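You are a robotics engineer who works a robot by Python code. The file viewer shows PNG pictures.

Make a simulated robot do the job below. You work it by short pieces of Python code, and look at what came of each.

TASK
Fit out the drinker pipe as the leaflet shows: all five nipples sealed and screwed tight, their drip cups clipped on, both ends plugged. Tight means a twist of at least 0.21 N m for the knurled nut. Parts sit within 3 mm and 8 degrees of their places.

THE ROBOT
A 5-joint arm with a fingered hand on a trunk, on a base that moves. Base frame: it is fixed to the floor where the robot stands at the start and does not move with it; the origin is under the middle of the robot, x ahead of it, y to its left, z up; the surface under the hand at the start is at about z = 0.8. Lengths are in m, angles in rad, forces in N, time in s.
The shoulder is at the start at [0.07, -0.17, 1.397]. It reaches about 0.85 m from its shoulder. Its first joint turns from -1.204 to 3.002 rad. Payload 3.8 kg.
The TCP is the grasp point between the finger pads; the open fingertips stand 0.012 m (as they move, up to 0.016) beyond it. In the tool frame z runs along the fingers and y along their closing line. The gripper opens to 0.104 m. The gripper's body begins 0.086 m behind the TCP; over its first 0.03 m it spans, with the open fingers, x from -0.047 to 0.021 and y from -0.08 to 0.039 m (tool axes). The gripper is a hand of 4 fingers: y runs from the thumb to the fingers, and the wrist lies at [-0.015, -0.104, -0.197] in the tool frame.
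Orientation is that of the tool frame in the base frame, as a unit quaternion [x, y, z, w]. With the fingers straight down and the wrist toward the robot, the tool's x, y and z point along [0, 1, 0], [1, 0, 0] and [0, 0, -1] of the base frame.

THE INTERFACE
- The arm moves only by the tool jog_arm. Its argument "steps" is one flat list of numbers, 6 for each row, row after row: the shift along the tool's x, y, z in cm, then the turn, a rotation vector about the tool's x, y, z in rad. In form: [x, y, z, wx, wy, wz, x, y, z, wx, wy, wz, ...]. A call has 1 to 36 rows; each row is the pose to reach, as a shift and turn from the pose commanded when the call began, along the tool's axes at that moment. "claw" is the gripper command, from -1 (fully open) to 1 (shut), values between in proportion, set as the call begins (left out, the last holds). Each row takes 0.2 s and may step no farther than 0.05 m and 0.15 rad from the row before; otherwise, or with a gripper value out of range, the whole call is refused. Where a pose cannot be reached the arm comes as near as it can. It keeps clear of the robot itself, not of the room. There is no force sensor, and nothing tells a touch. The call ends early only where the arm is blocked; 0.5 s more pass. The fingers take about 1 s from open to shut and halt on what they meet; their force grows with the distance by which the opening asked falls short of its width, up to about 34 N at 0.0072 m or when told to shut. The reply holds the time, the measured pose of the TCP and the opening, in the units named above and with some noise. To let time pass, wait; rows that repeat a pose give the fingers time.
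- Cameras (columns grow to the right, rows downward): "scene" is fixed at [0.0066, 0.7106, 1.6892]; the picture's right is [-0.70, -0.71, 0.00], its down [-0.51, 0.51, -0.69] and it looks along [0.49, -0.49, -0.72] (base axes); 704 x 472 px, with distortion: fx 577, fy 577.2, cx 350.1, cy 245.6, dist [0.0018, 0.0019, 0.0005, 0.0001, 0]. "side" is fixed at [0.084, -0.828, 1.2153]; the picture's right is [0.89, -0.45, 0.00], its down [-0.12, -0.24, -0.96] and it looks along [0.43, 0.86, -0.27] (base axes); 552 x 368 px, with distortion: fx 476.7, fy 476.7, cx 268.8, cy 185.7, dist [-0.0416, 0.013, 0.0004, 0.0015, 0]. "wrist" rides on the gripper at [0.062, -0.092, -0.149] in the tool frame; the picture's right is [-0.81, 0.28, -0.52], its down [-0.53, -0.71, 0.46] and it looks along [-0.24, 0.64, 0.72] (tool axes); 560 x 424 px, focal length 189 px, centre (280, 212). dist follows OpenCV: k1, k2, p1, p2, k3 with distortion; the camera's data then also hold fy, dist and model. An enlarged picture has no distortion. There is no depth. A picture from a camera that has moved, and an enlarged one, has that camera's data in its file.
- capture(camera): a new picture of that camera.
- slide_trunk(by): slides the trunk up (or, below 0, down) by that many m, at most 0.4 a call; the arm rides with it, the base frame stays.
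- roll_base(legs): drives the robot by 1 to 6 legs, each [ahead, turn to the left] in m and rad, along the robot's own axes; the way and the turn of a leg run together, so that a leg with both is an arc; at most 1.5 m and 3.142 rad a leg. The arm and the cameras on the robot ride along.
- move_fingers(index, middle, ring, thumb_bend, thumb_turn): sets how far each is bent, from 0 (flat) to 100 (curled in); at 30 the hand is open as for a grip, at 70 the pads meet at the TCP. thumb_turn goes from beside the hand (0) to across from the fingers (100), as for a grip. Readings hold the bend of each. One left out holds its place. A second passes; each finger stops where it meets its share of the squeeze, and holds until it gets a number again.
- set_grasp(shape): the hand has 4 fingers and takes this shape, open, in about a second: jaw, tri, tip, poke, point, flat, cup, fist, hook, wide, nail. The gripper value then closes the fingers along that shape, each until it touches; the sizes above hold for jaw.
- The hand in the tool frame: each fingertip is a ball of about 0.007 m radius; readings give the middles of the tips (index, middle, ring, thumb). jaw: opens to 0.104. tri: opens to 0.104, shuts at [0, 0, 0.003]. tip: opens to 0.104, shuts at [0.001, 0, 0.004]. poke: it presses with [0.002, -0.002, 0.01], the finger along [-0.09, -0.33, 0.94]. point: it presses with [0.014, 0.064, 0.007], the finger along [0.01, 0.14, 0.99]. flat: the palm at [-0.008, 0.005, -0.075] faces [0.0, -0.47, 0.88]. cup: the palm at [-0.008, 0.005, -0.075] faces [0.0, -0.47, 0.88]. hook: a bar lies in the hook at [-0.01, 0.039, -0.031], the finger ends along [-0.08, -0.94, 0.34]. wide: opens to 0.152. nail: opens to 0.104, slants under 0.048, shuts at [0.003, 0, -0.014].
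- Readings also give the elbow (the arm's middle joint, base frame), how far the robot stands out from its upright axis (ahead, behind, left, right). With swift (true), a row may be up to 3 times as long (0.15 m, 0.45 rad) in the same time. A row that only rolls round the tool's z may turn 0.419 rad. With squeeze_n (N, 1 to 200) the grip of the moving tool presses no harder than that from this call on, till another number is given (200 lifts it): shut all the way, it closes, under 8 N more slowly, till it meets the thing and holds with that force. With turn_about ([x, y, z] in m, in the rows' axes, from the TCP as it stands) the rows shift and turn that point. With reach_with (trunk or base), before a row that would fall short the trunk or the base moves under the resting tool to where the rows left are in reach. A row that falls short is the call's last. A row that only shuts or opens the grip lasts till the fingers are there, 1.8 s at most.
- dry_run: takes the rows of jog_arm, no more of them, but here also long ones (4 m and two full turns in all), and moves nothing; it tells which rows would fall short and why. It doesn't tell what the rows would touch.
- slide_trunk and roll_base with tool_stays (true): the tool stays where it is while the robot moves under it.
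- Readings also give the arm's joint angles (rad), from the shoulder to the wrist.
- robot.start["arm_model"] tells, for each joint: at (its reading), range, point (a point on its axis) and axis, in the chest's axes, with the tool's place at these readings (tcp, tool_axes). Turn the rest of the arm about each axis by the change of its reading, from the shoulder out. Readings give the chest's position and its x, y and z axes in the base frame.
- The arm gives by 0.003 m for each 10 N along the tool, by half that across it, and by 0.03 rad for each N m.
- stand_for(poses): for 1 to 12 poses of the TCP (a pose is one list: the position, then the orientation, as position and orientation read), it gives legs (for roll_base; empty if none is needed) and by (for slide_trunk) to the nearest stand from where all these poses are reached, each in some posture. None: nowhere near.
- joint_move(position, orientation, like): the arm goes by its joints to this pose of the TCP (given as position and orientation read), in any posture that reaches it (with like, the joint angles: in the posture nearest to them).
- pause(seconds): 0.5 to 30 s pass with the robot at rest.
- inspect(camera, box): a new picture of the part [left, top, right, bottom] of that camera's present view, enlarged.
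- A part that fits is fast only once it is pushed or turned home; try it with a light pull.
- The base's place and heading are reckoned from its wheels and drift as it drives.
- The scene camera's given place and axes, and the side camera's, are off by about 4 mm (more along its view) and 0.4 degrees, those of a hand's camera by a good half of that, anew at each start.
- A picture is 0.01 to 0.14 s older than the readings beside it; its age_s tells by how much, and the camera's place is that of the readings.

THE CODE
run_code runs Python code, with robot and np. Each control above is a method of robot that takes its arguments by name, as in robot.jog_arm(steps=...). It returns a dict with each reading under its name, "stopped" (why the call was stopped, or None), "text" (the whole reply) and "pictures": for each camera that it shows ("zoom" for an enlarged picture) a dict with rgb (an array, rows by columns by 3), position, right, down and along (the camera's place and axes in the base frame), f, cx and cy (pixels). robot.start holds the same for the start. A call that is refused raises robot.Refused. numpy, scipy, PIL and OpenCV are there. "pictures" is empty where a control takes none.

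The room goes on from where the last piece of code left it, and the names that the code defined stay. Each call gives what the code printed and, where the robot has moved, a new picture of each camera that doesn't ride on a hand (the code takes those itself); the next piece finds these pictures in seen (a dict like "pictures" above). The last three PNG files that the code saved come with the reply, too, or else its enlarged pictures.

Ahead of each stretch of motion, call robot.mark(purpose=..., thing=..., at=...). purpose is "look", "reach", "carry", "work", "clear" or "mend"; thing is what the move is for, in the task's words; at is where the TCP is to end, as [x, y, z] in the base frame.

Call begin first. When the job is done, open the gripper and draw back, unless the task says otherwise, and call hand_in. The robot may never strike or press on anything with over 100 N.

Request:
begin()

```text
The code runs in /workdir/runs/start0.
time: 0.0
position: [0.4598, -0.4075, 1.0286]
orientation: [0.707, 0.707, 0.0, 0.0]
grip_width: 0.1037
shape: jaw
bend: [30.0, 30.0, 30.0, 30.0, 97.0]
fingertips: [[0.0064, 0.0578, 0.003], [-0.0113, 0.0594, 0.0038], [-0.028, 0.0593, 0.0003], [0.0003, -0.0591, 0.0018]]
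joint angles: [-0.925, 2.03, 0.0, 1.878, 0.0, -0.307, 2.03]
elbow: [0.2083, -0.4725, 1.4653]
trunk travel left (down, up): [-0.849, 0.091]
robot x, y, heading: [0.0009, -0.0029, -0.002]
stands out: [0.536, 0.272, 0.309, 0.547]
chest position: [0.0005, -0.0005, 1.396]
chest axes: [[1.0, 0.0, 0.0], [0.0, 1.0, 0.0003], [0.0, -0.0003, 1.0]]
at 0 s; pictures: scene, side
```

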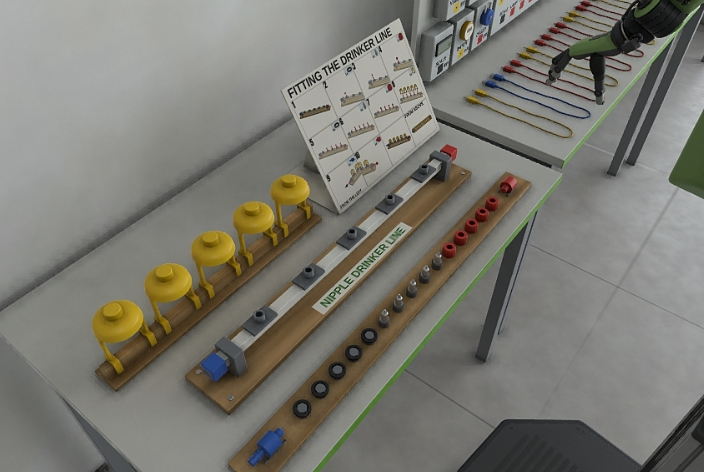

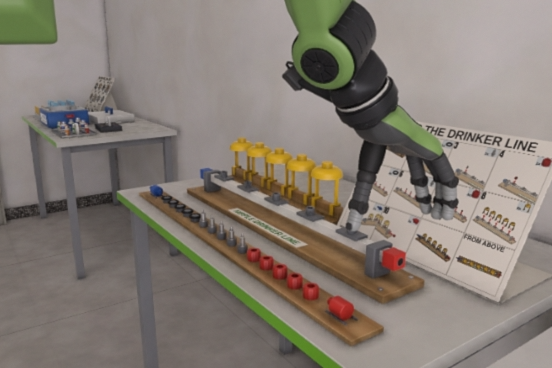

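```python
import json
from PIL import Image
print({k:(v if k not in('pictures',) else None) for k,v in robot.start.items()})
r=robot.inspect(camera='scene',box=[270,10,450,220])
z=r['pictures']['zoom'];print(z['rgb'].shape,{k:v for k,v in z.items() if k!='rgb'})
Image.fromarray(z['rgb']).save('a.png')
r=robot.inspect(camera='side',box=[330,115,552,310])
Image.fromarray(r['pictures']['zoom']['rgb']).save('b.png')
r=robot.capture(camera='wrist')
Image.fromarray(r['pictures']['wrist']['rgb']).save('c.png')
```

```text
{'stopped': None, 'text': 'time: 0.0\nposition: [0.4598, -0.4075, 1.0286]\norientation: [0.707, 0.707, 0.0, 0.0]\ngrip_width: 0.1037\nshape: jaw\nbend: [30.0, 30.0, 30.0, 30.0, 97.0]\nfingertips: [[0.0064, 0.0578, 0.003], [-0.0113, 0.0594, 0.0038], [-0.028, 0.0593, 0.0003], [0.0003, -0.0591, 0.0018]]\njoint angles: [-0.925, 2.03, 0.0, 1.878, 0.0, -0.307, 2.03]\nelbow: [0.2083, -0.4725, 1.4653]\ntrunk travel left (down, up): [-0.849, 0.091]\nrobot x, y, heading: [0.0009, -0.0029, -0.002]\nstands out: [0.536, 0.272, 0.309, 0.547]\nchest position: [0.0005, -0.0005, 1.396]\nchest axes: [[1.0, 0.0, 0.0], [0.0, 1.0, 0.0003], [0.0, -0.0003, 1.0]]', 'time': 0.0, 'position': [0.4598, -0.4075, 1.0286], 'orientation': [0.707, 0.707, 0.0, 0.0], 'grip_width': 0.1037, 'shape': 'jaw', 'bend': [30.0, 30.0, 30.0, 30.0, 97.0], 'fingertips': [[0.0064, 0.0578, 0.003], [-0.0113, 0.0594, 0.0038], [-0.028, 0.0593, 0.0003], [0.0003, -0.0591, 0.0018]], 'joint angles': [-0.925, 2.03, 0.0, 1.878, 0.0, -0.307, 2.03], 'elbow': [0.2083, -0.4725, 1.4653], 'trunk travel left (down, up)': [-0.849, 0.091], 'robot x, y, heading': [0.0009, -0.0029, -0.002], 'stands out': [0.536, 0.272, 0.309, 0.547], 'chest position': [0.0005, -0.0005, 1.396], 'chest axes': [[1.0, 0.0, 0.0], [0.0, 1.0, 0.0003],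 [0.0, -0.0003, 1.0]], 'pictures': None, 'arm_model': {'at': [-0.92468, 2.03052, 0.0, 1.8785, 0.0, -0.30735, 2.03034], 'range': [[-1.15192, 2.96706], [-0.40143, 2.56563], [0.0, 0.0], [0.03491, 2.51327], [0.0, 0.0], [-2.00713, 2.00713], [-3.00197, 3.00197]], 'point': [[0.0699, -0.1, 0.0001], [0.0699, -0.1692, 0.0001], [0.106, -0.2605, 0.0273], [0.2081, -0.4735, 0.0672], [0.2658, -0.4742, -0.0087], [0.3558, -0.4219, -0.171], [0.3889, -0.4219, -0.2149]], 'axis': [[0.0, -1.0, 0.0003], [-0.6022, 0.0002, 0.7984], [0.0, 0.0, 0.0], [0.7155, 0.4438, 0.5395], [0.0, 0.0, 0.0], [0.7155, 0.4438, 0.5395], [0.6021, 0.0, -0.7984]], 'slides': [False, False, False, False, False, False, False], 'tcp': [0.4603, -0.4069, -0.3682], 'tool_axes': [[-0.0002, 1.0, -0.0002], [1.0, 0.0002, 0.0004], [0.0004, -0.0002, -1.0]]}}
(474, 704, 3) {'position': array([0.0066, 0.7106, 1.6892]), 'right': array([-0.7014, -0.7127,  0.    ]), 'down': array([-0.5143,  0.5061, -0.6923]), 'along': array([ 0.4934, -0.4856, -0.7216]), 'f': 1301.3, 'cx': 329.7, 'cy': 531.2, 'age_s': 0.065}
at 0 s; pictures: a.png, b.png, c.png
```

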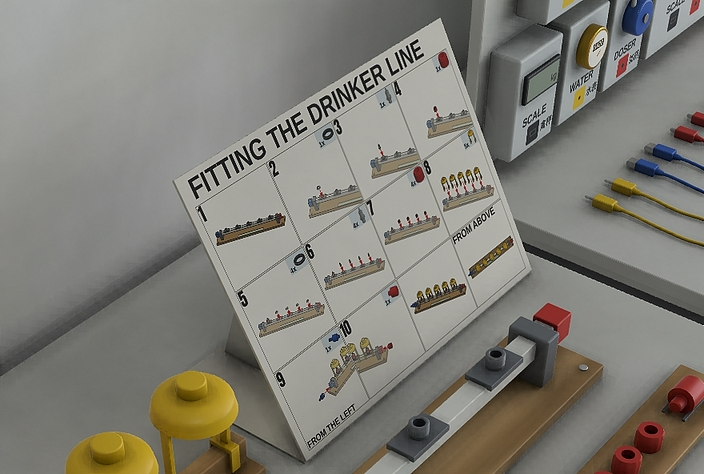

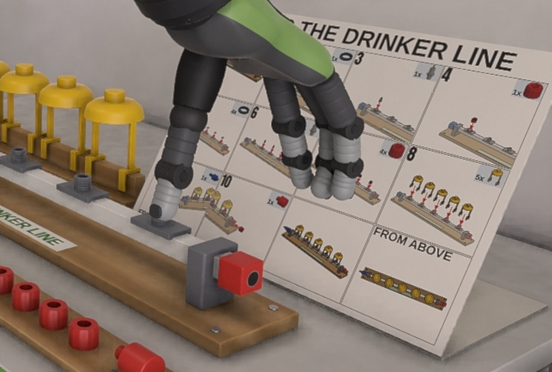

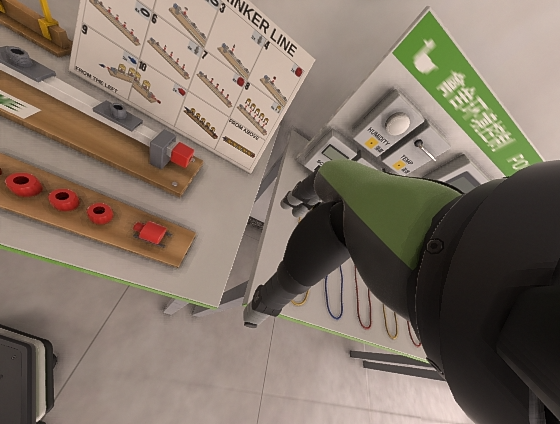

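```python
def zoom(cam,box,name=None,scale=1.5):
    r=robot.inspect(camera=cam,box=list(box))
    z=r['pictures']['zoom']
    if name:
        im=Image.fromarray(z['rgb'])
        if scale!=1: im=im.resize((int(im.width*scale),int(im.height*scale)),Image.LANCZOS)
        im.save(name)
    return z
z=zoom('scene',[285,70,390,140],'a.png',2)
z=zoom('scene',[345,25,450,95],'b.png',2)
z=zoom('scene',[305,130,410,205],'c.png',2)
```

```text
at 0 s; pictures: a.png, b.png, c.png
```

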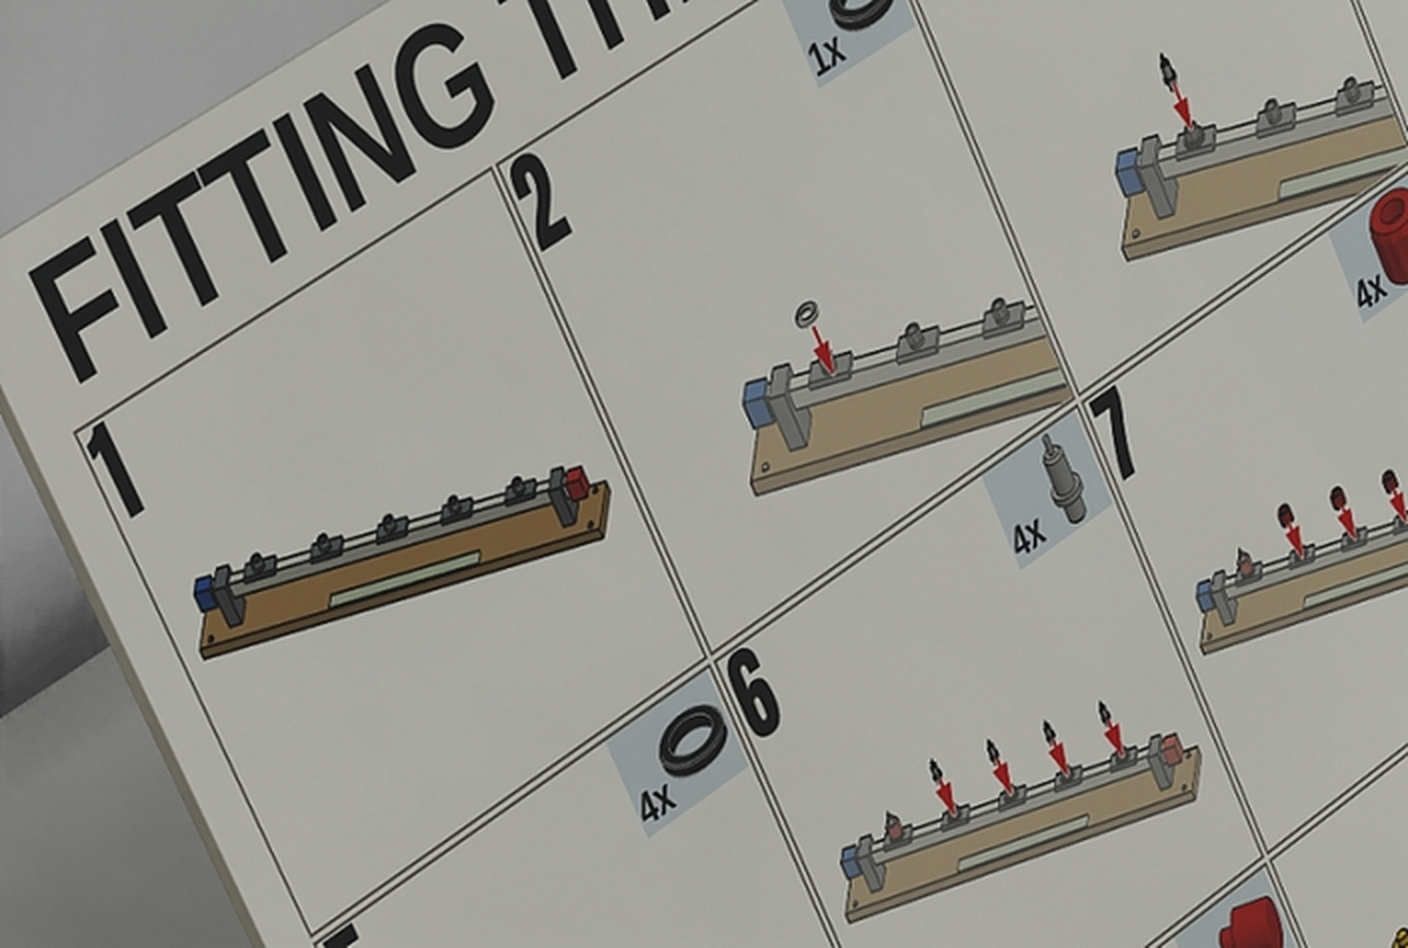

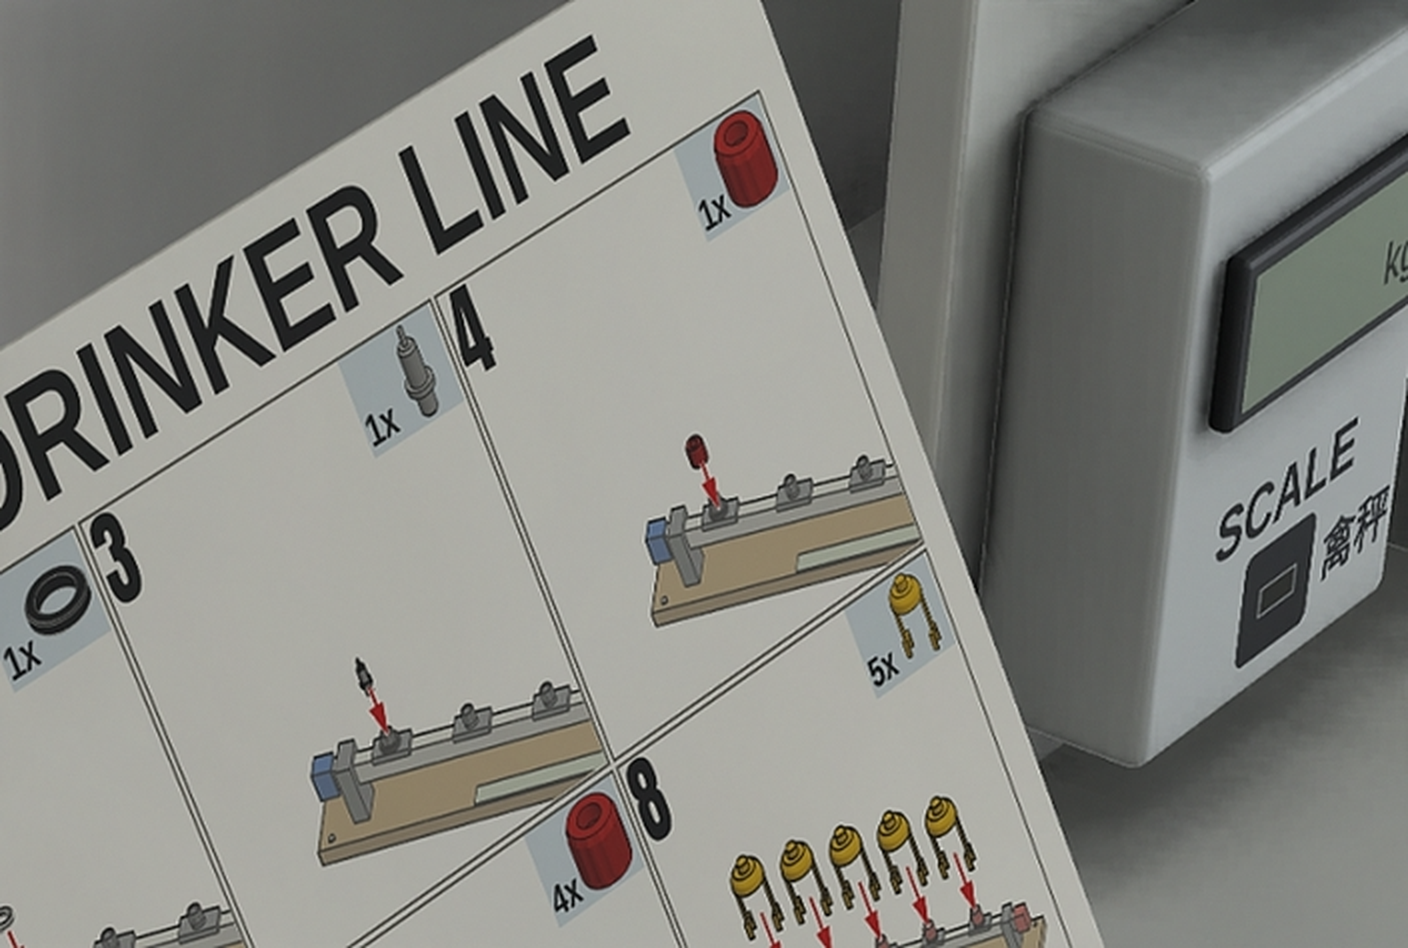

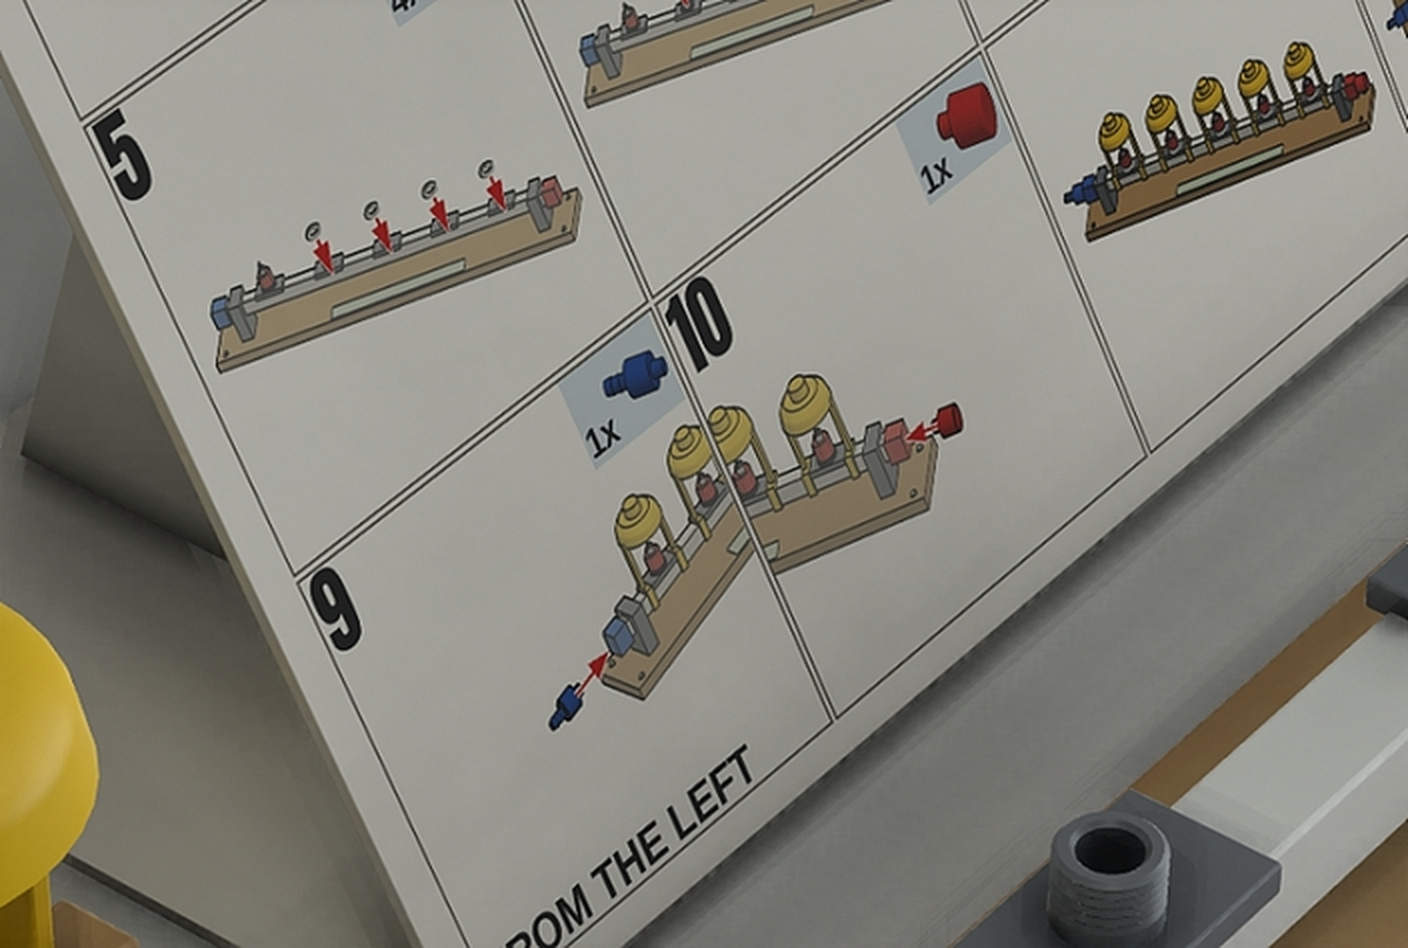

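```python
z=zoom('scene',[220,340,400,472],'a.png',2)
z=zoom('scene',[350,230,480,360],'b.png',2)
z=zoom('scene',[410,135,540,260],'c.png',2)
```

```text
at 0 s; pictures: a.png, b.png, c.png
```

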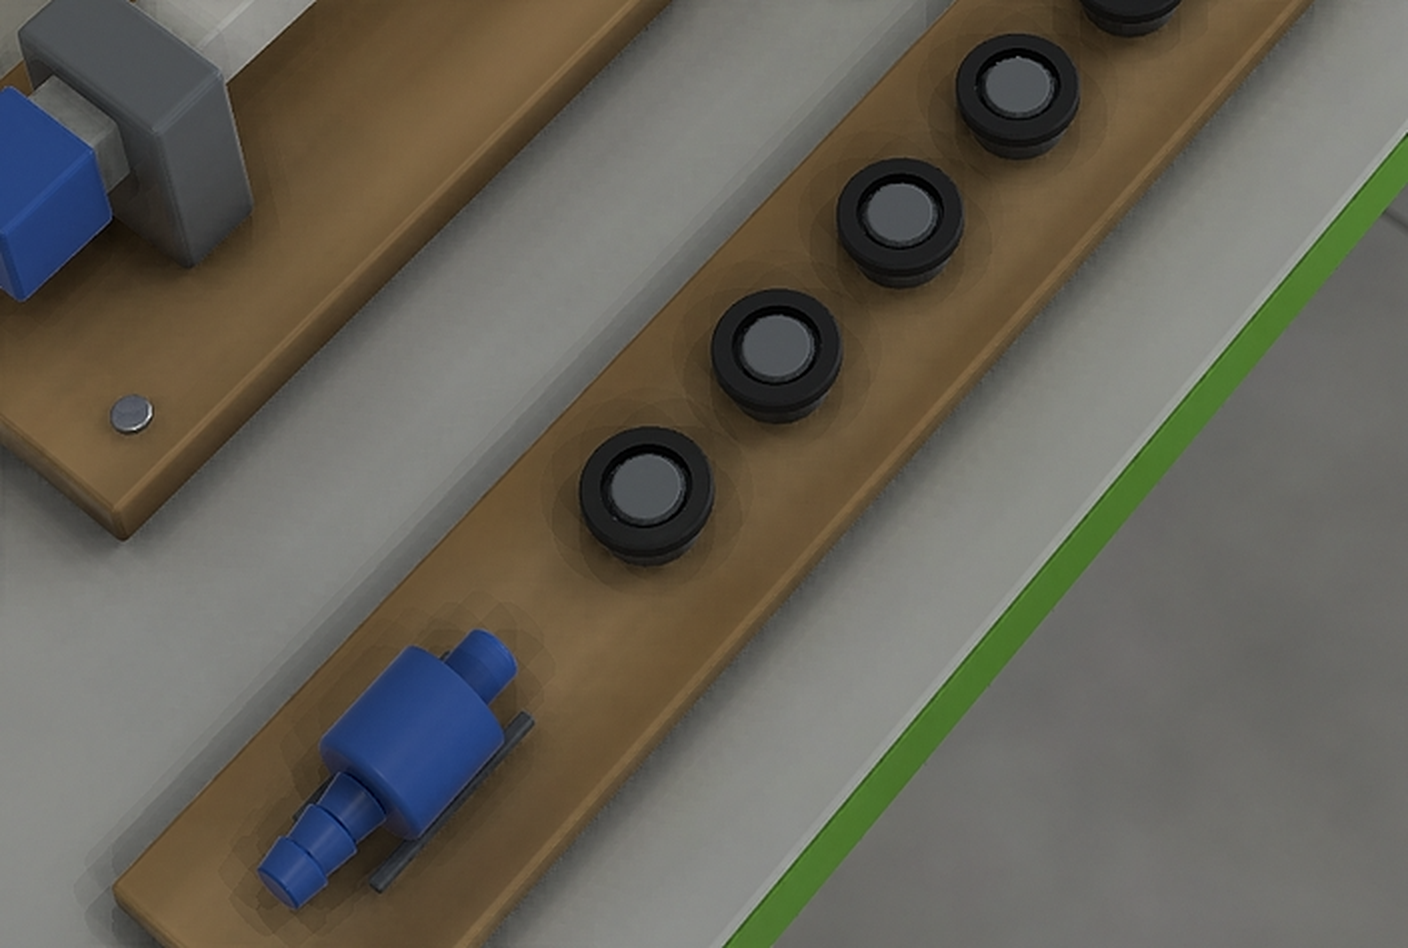

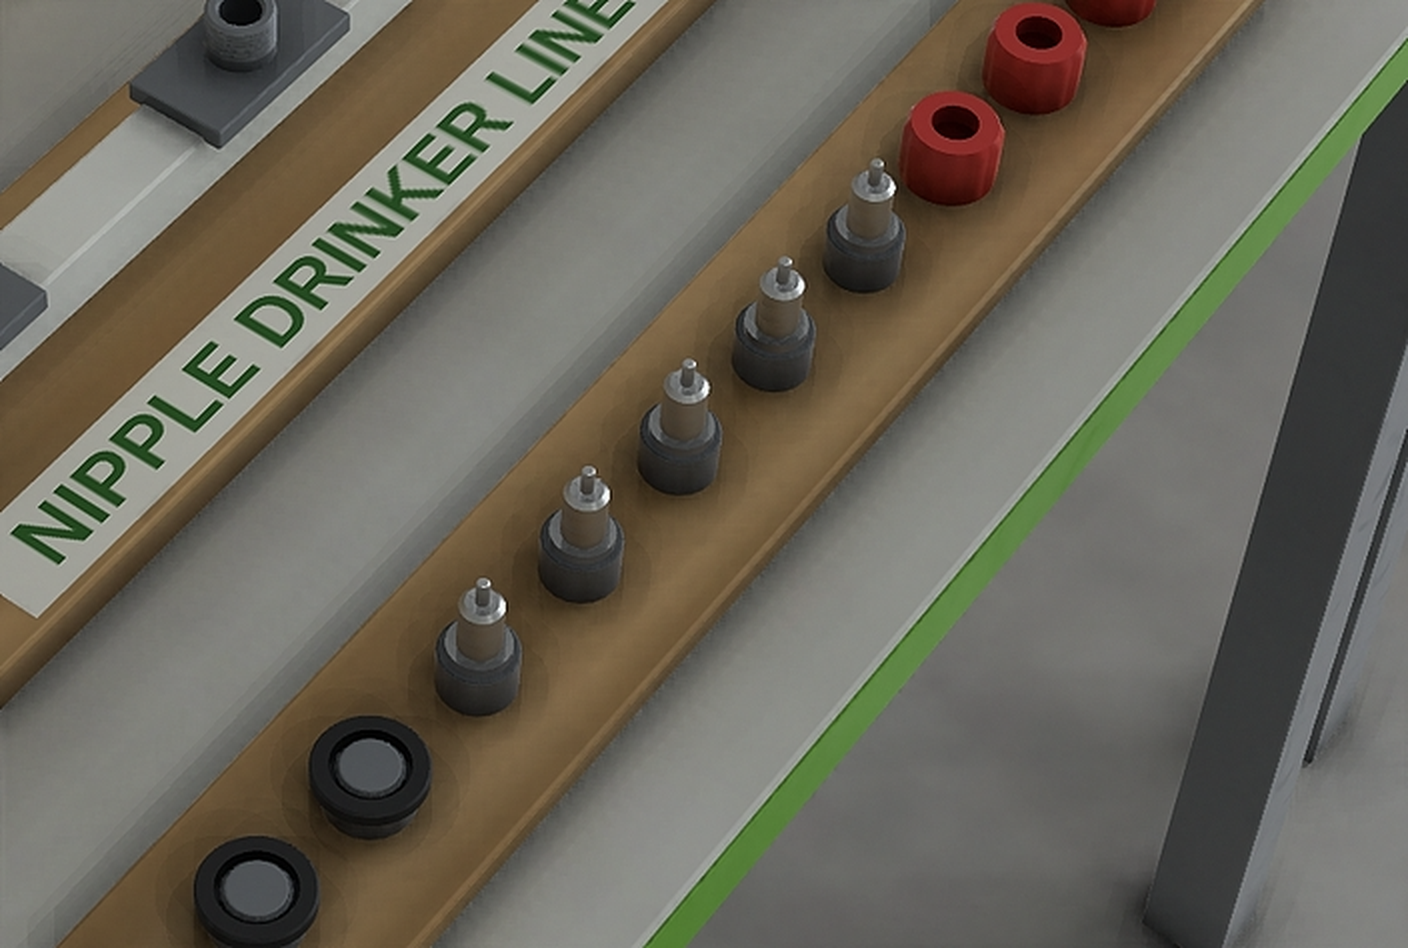

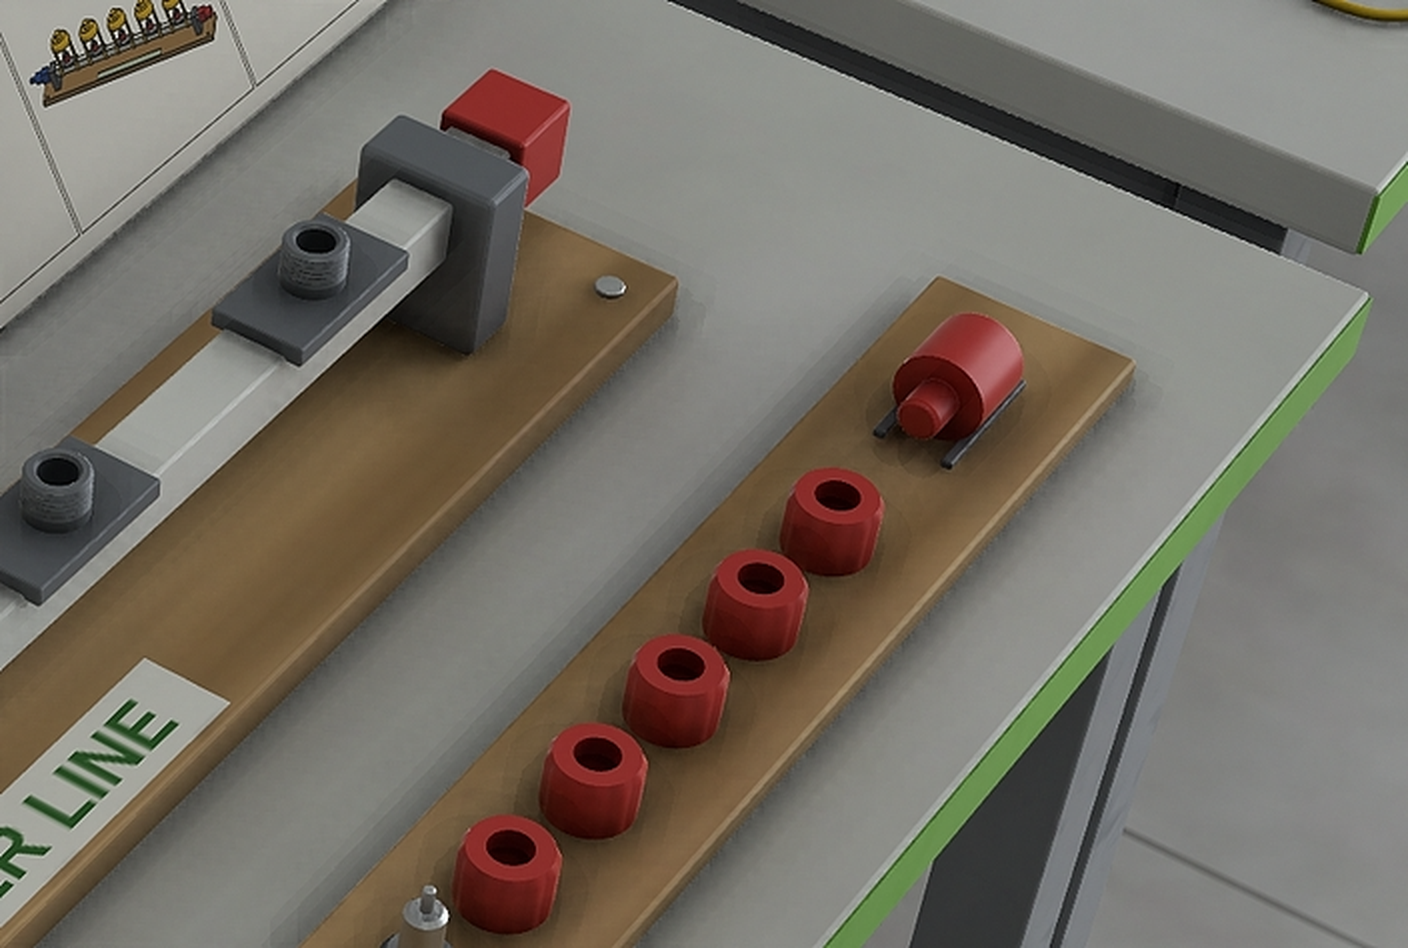

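```python
z=zoom('scene',[180,290,310,400],'a.png',2)
z=zoom('scene',[80,255,230,395],'b.png',2)
z=zoom('scene',[190,165,340,300],'c.png',2)
```

```text
at 0 s; pictures: a.png, b.png, c.png
```

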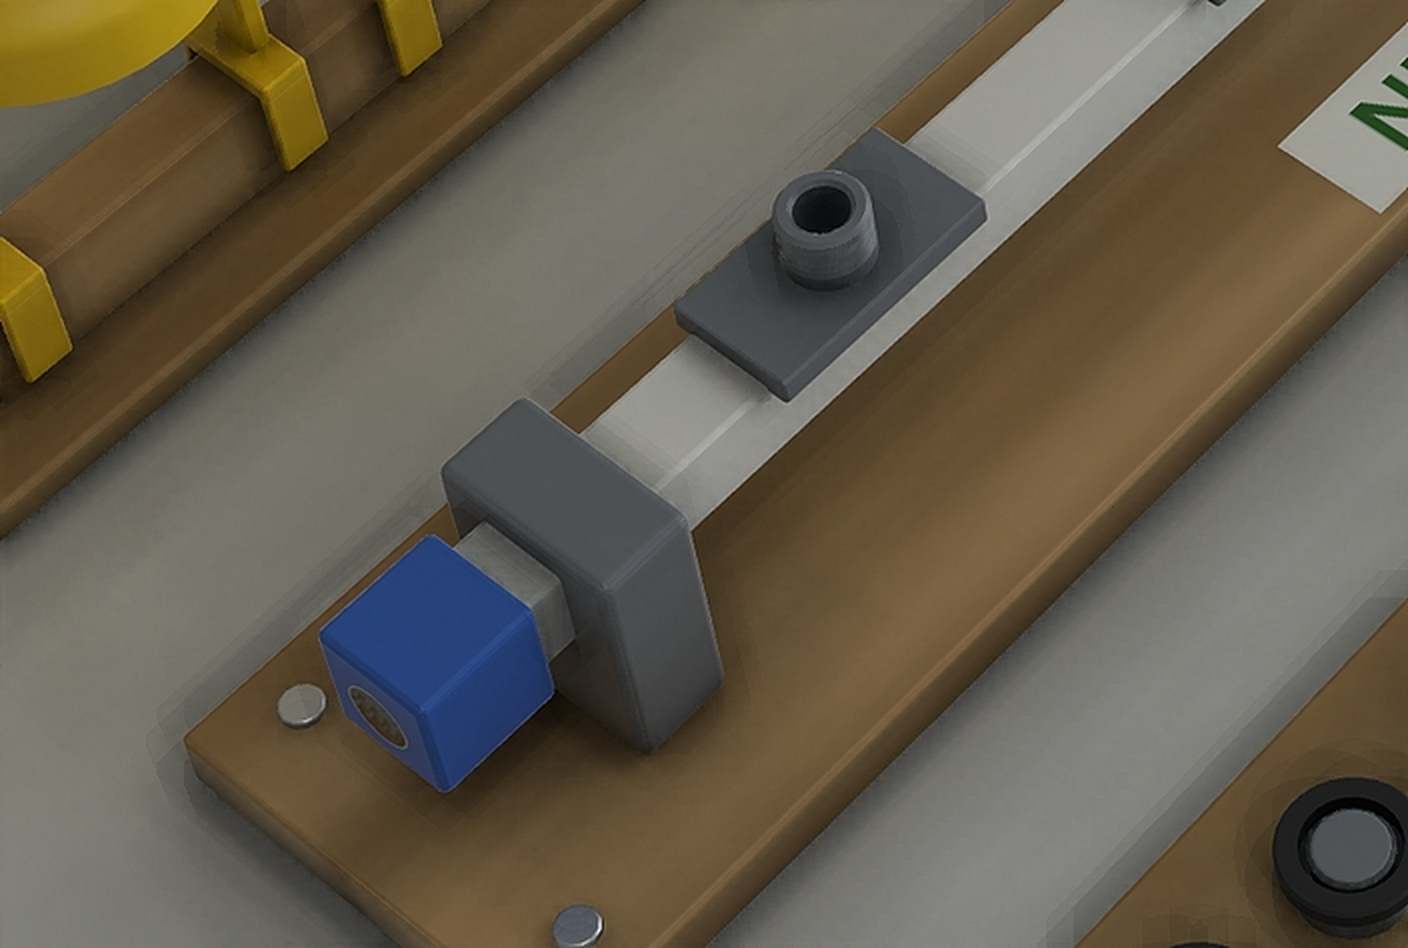

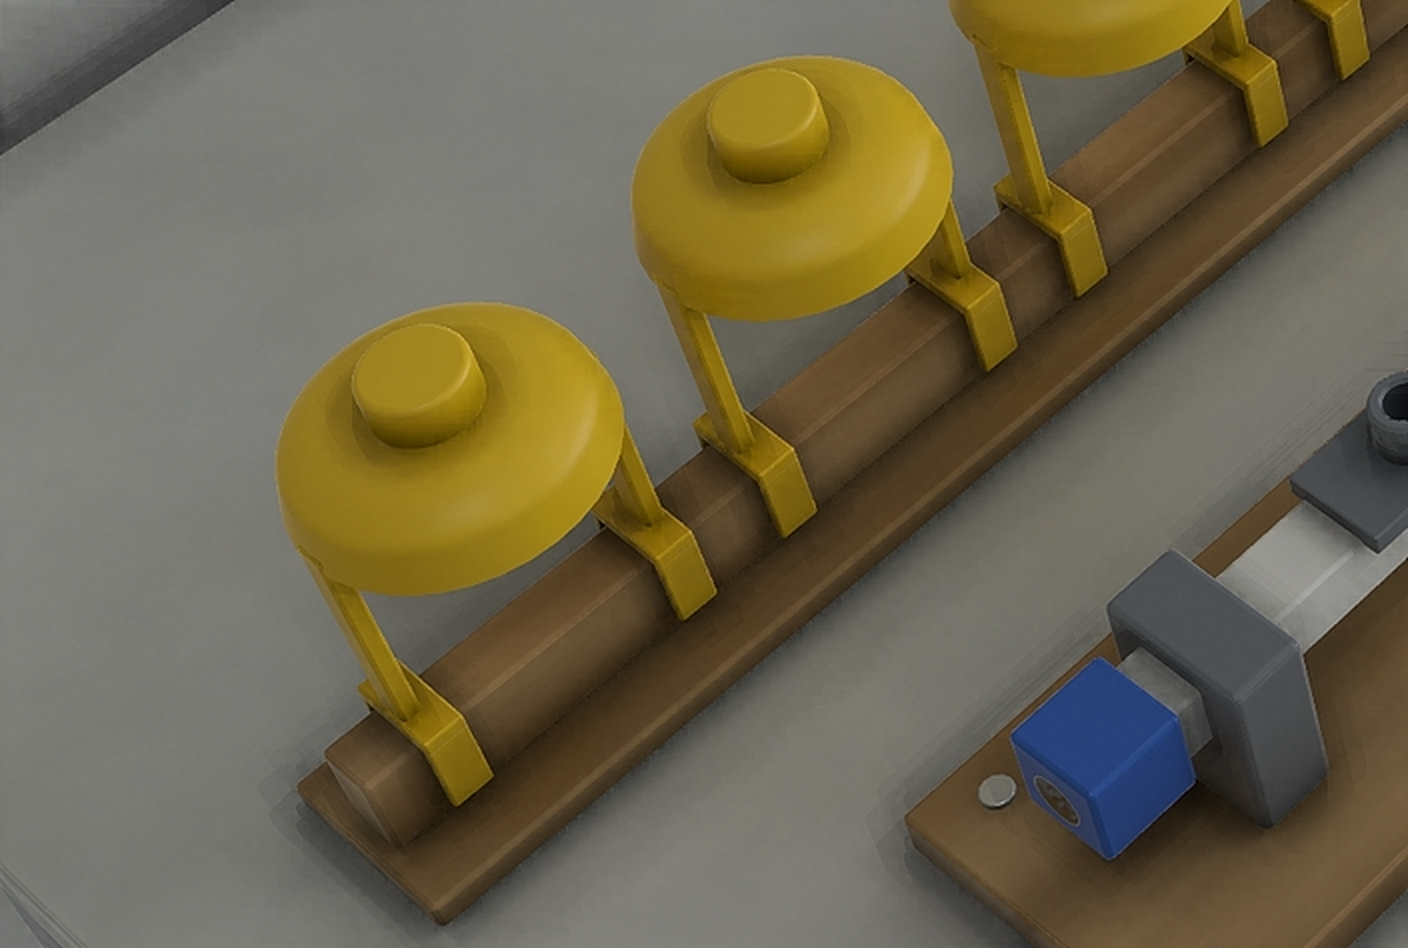

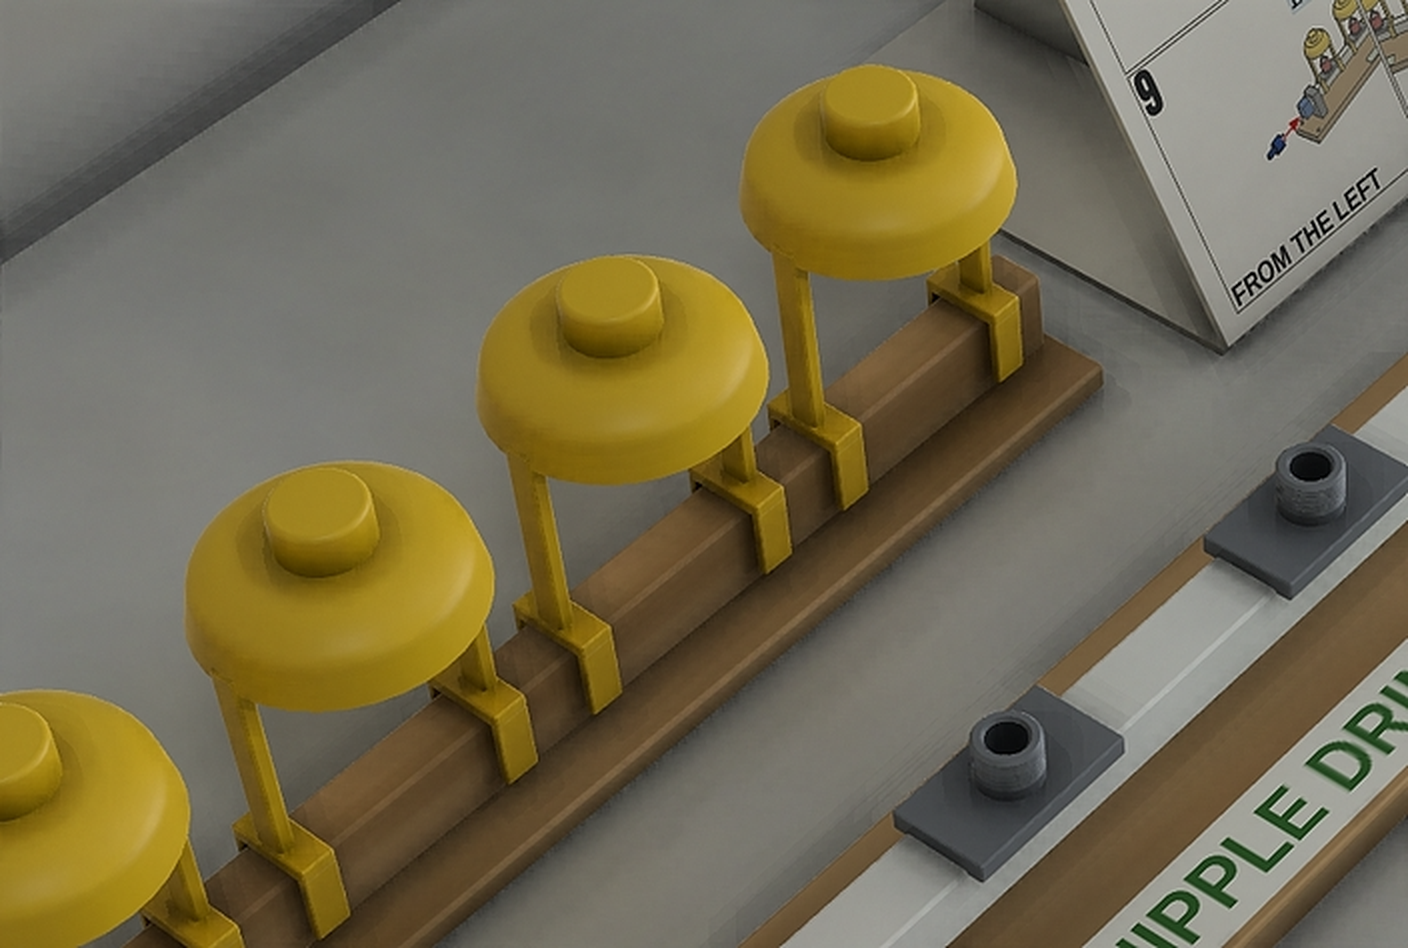

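```python
z=zoom('side',[140,160,260,260],'a.png',2.4)
z=zoom('side',[220,130,360,230],'b.png',2.4)
z=zoom('side',[280,220,430,345],'c.png',2.4)
```

```text
at 0 s; pictures: a.png, b.png, c.png
```

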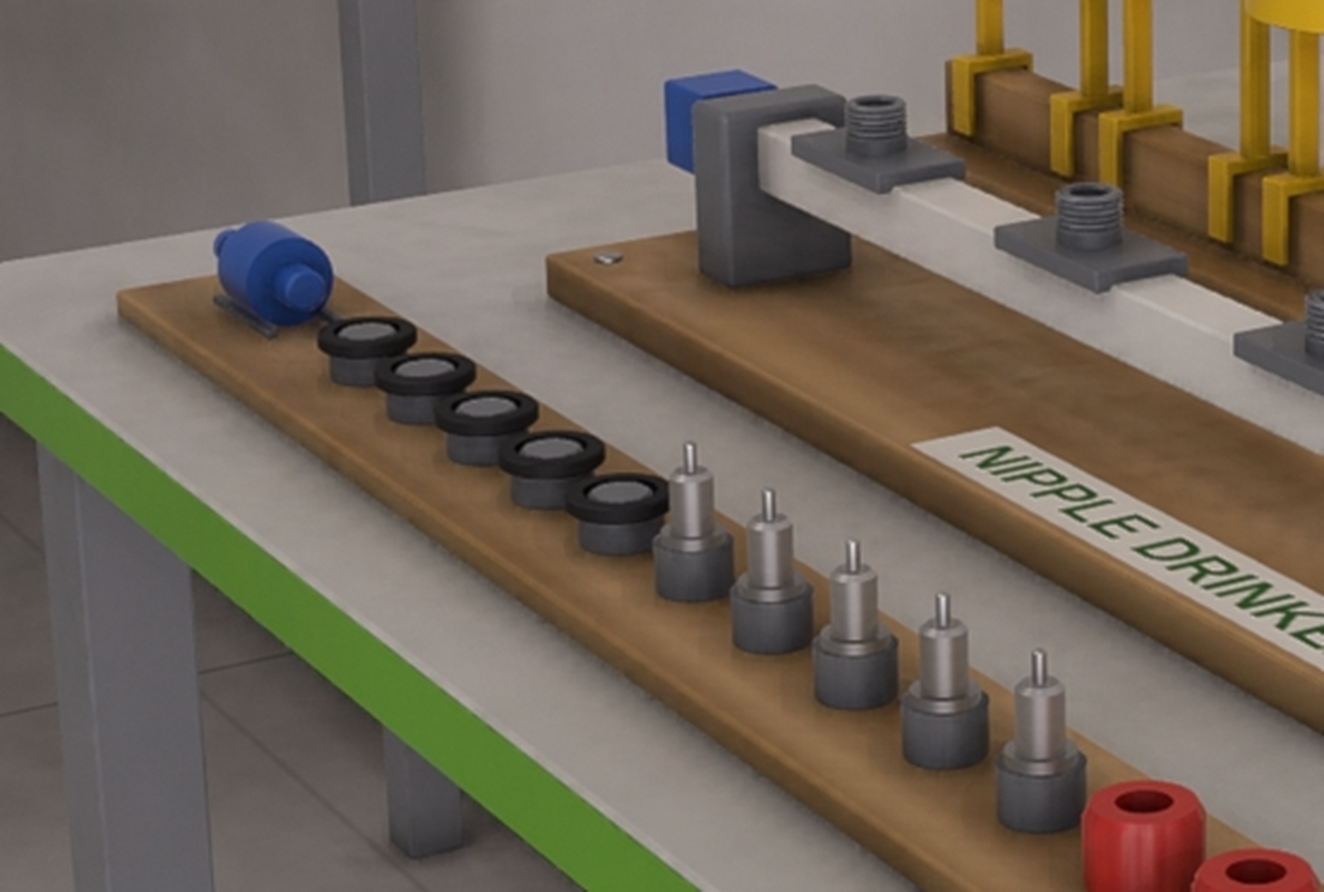

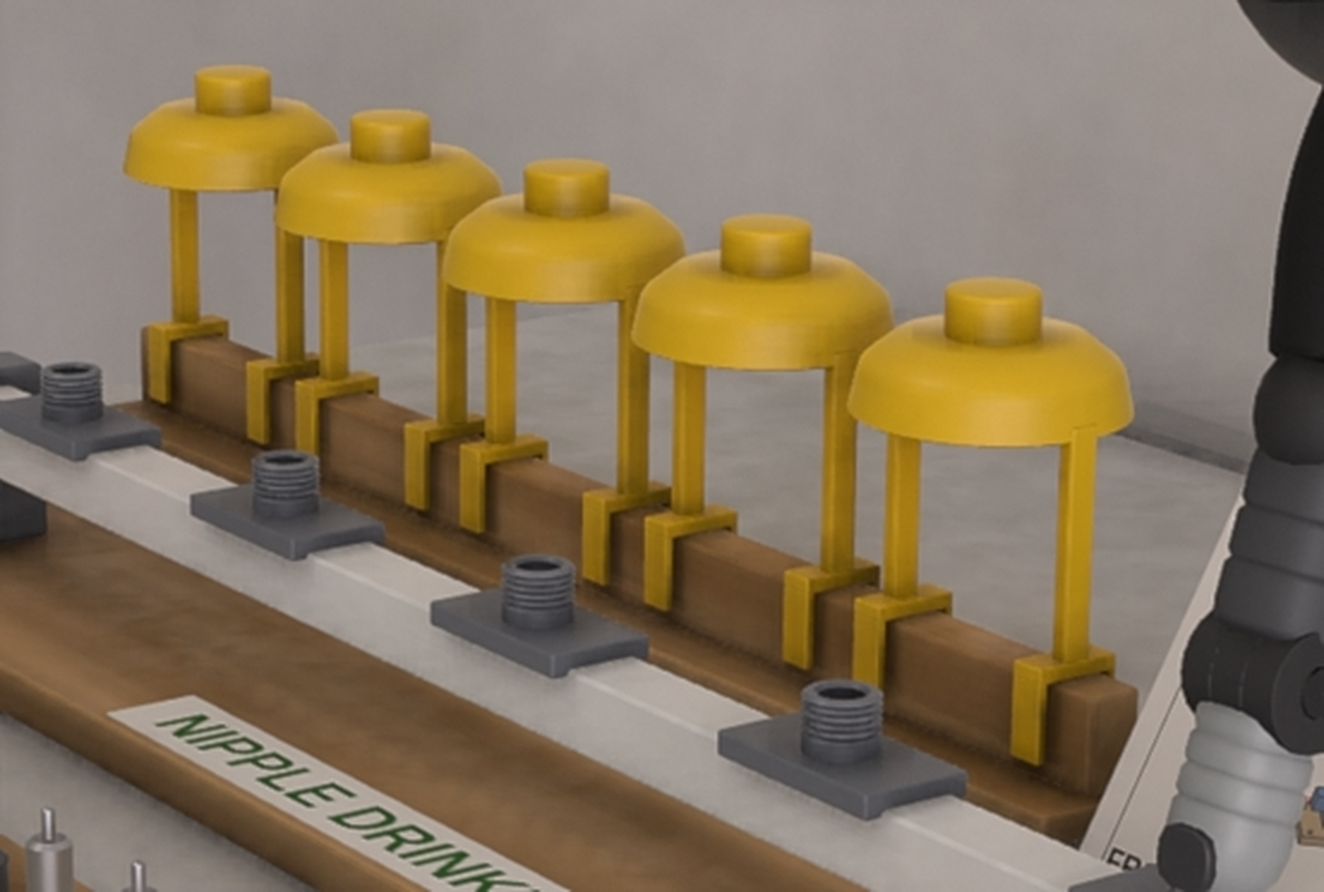

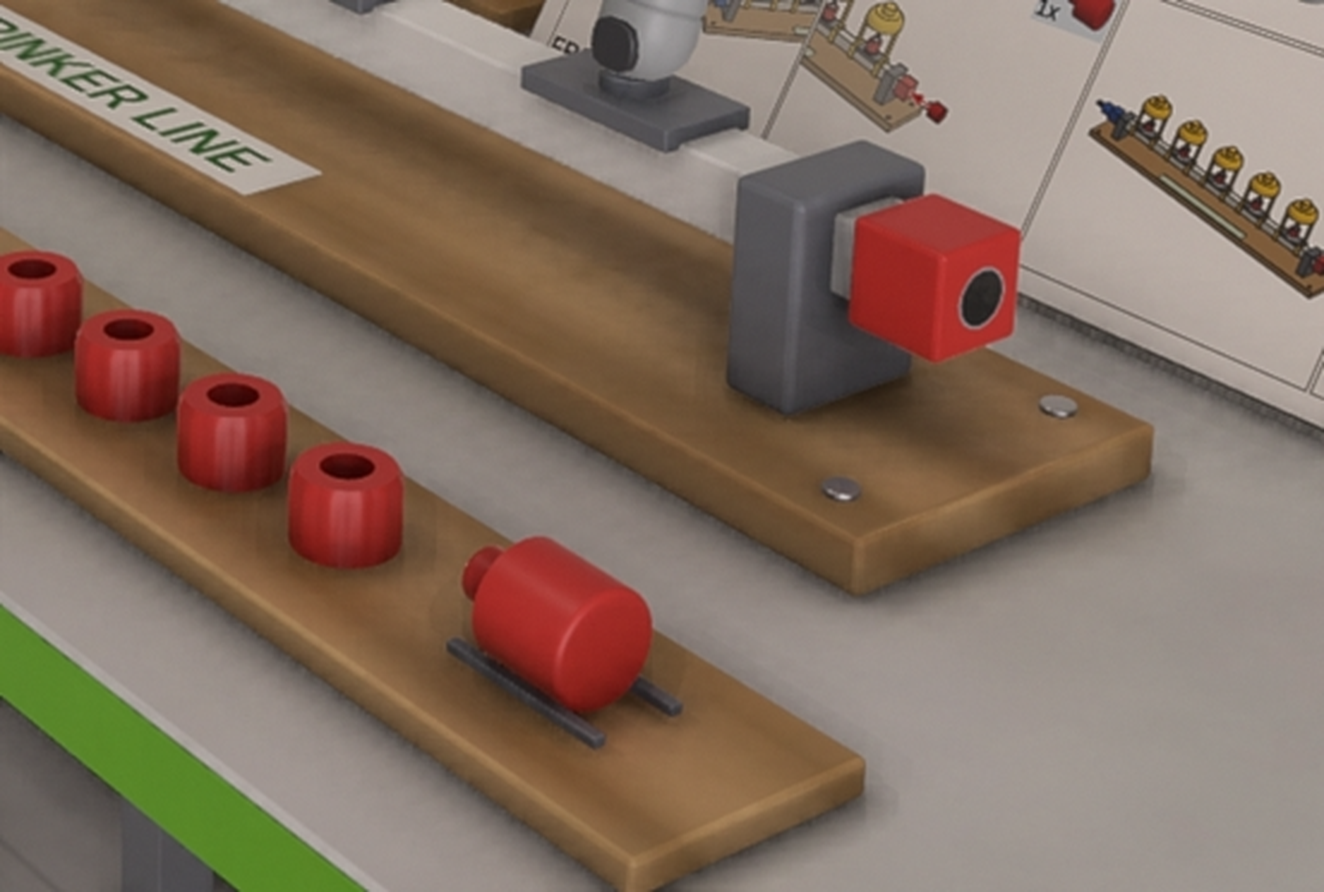

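```python
z=zoom('side',[435,180,527,241],'a.png',2.4)
z=zoom('side',[430,225,522,286],'b.png',2.4)
z=zoom('side',[350,200,462,281],'c.png',2.4)
```

```text
at 0 s; pictures: a.png, b.png, c.png
```

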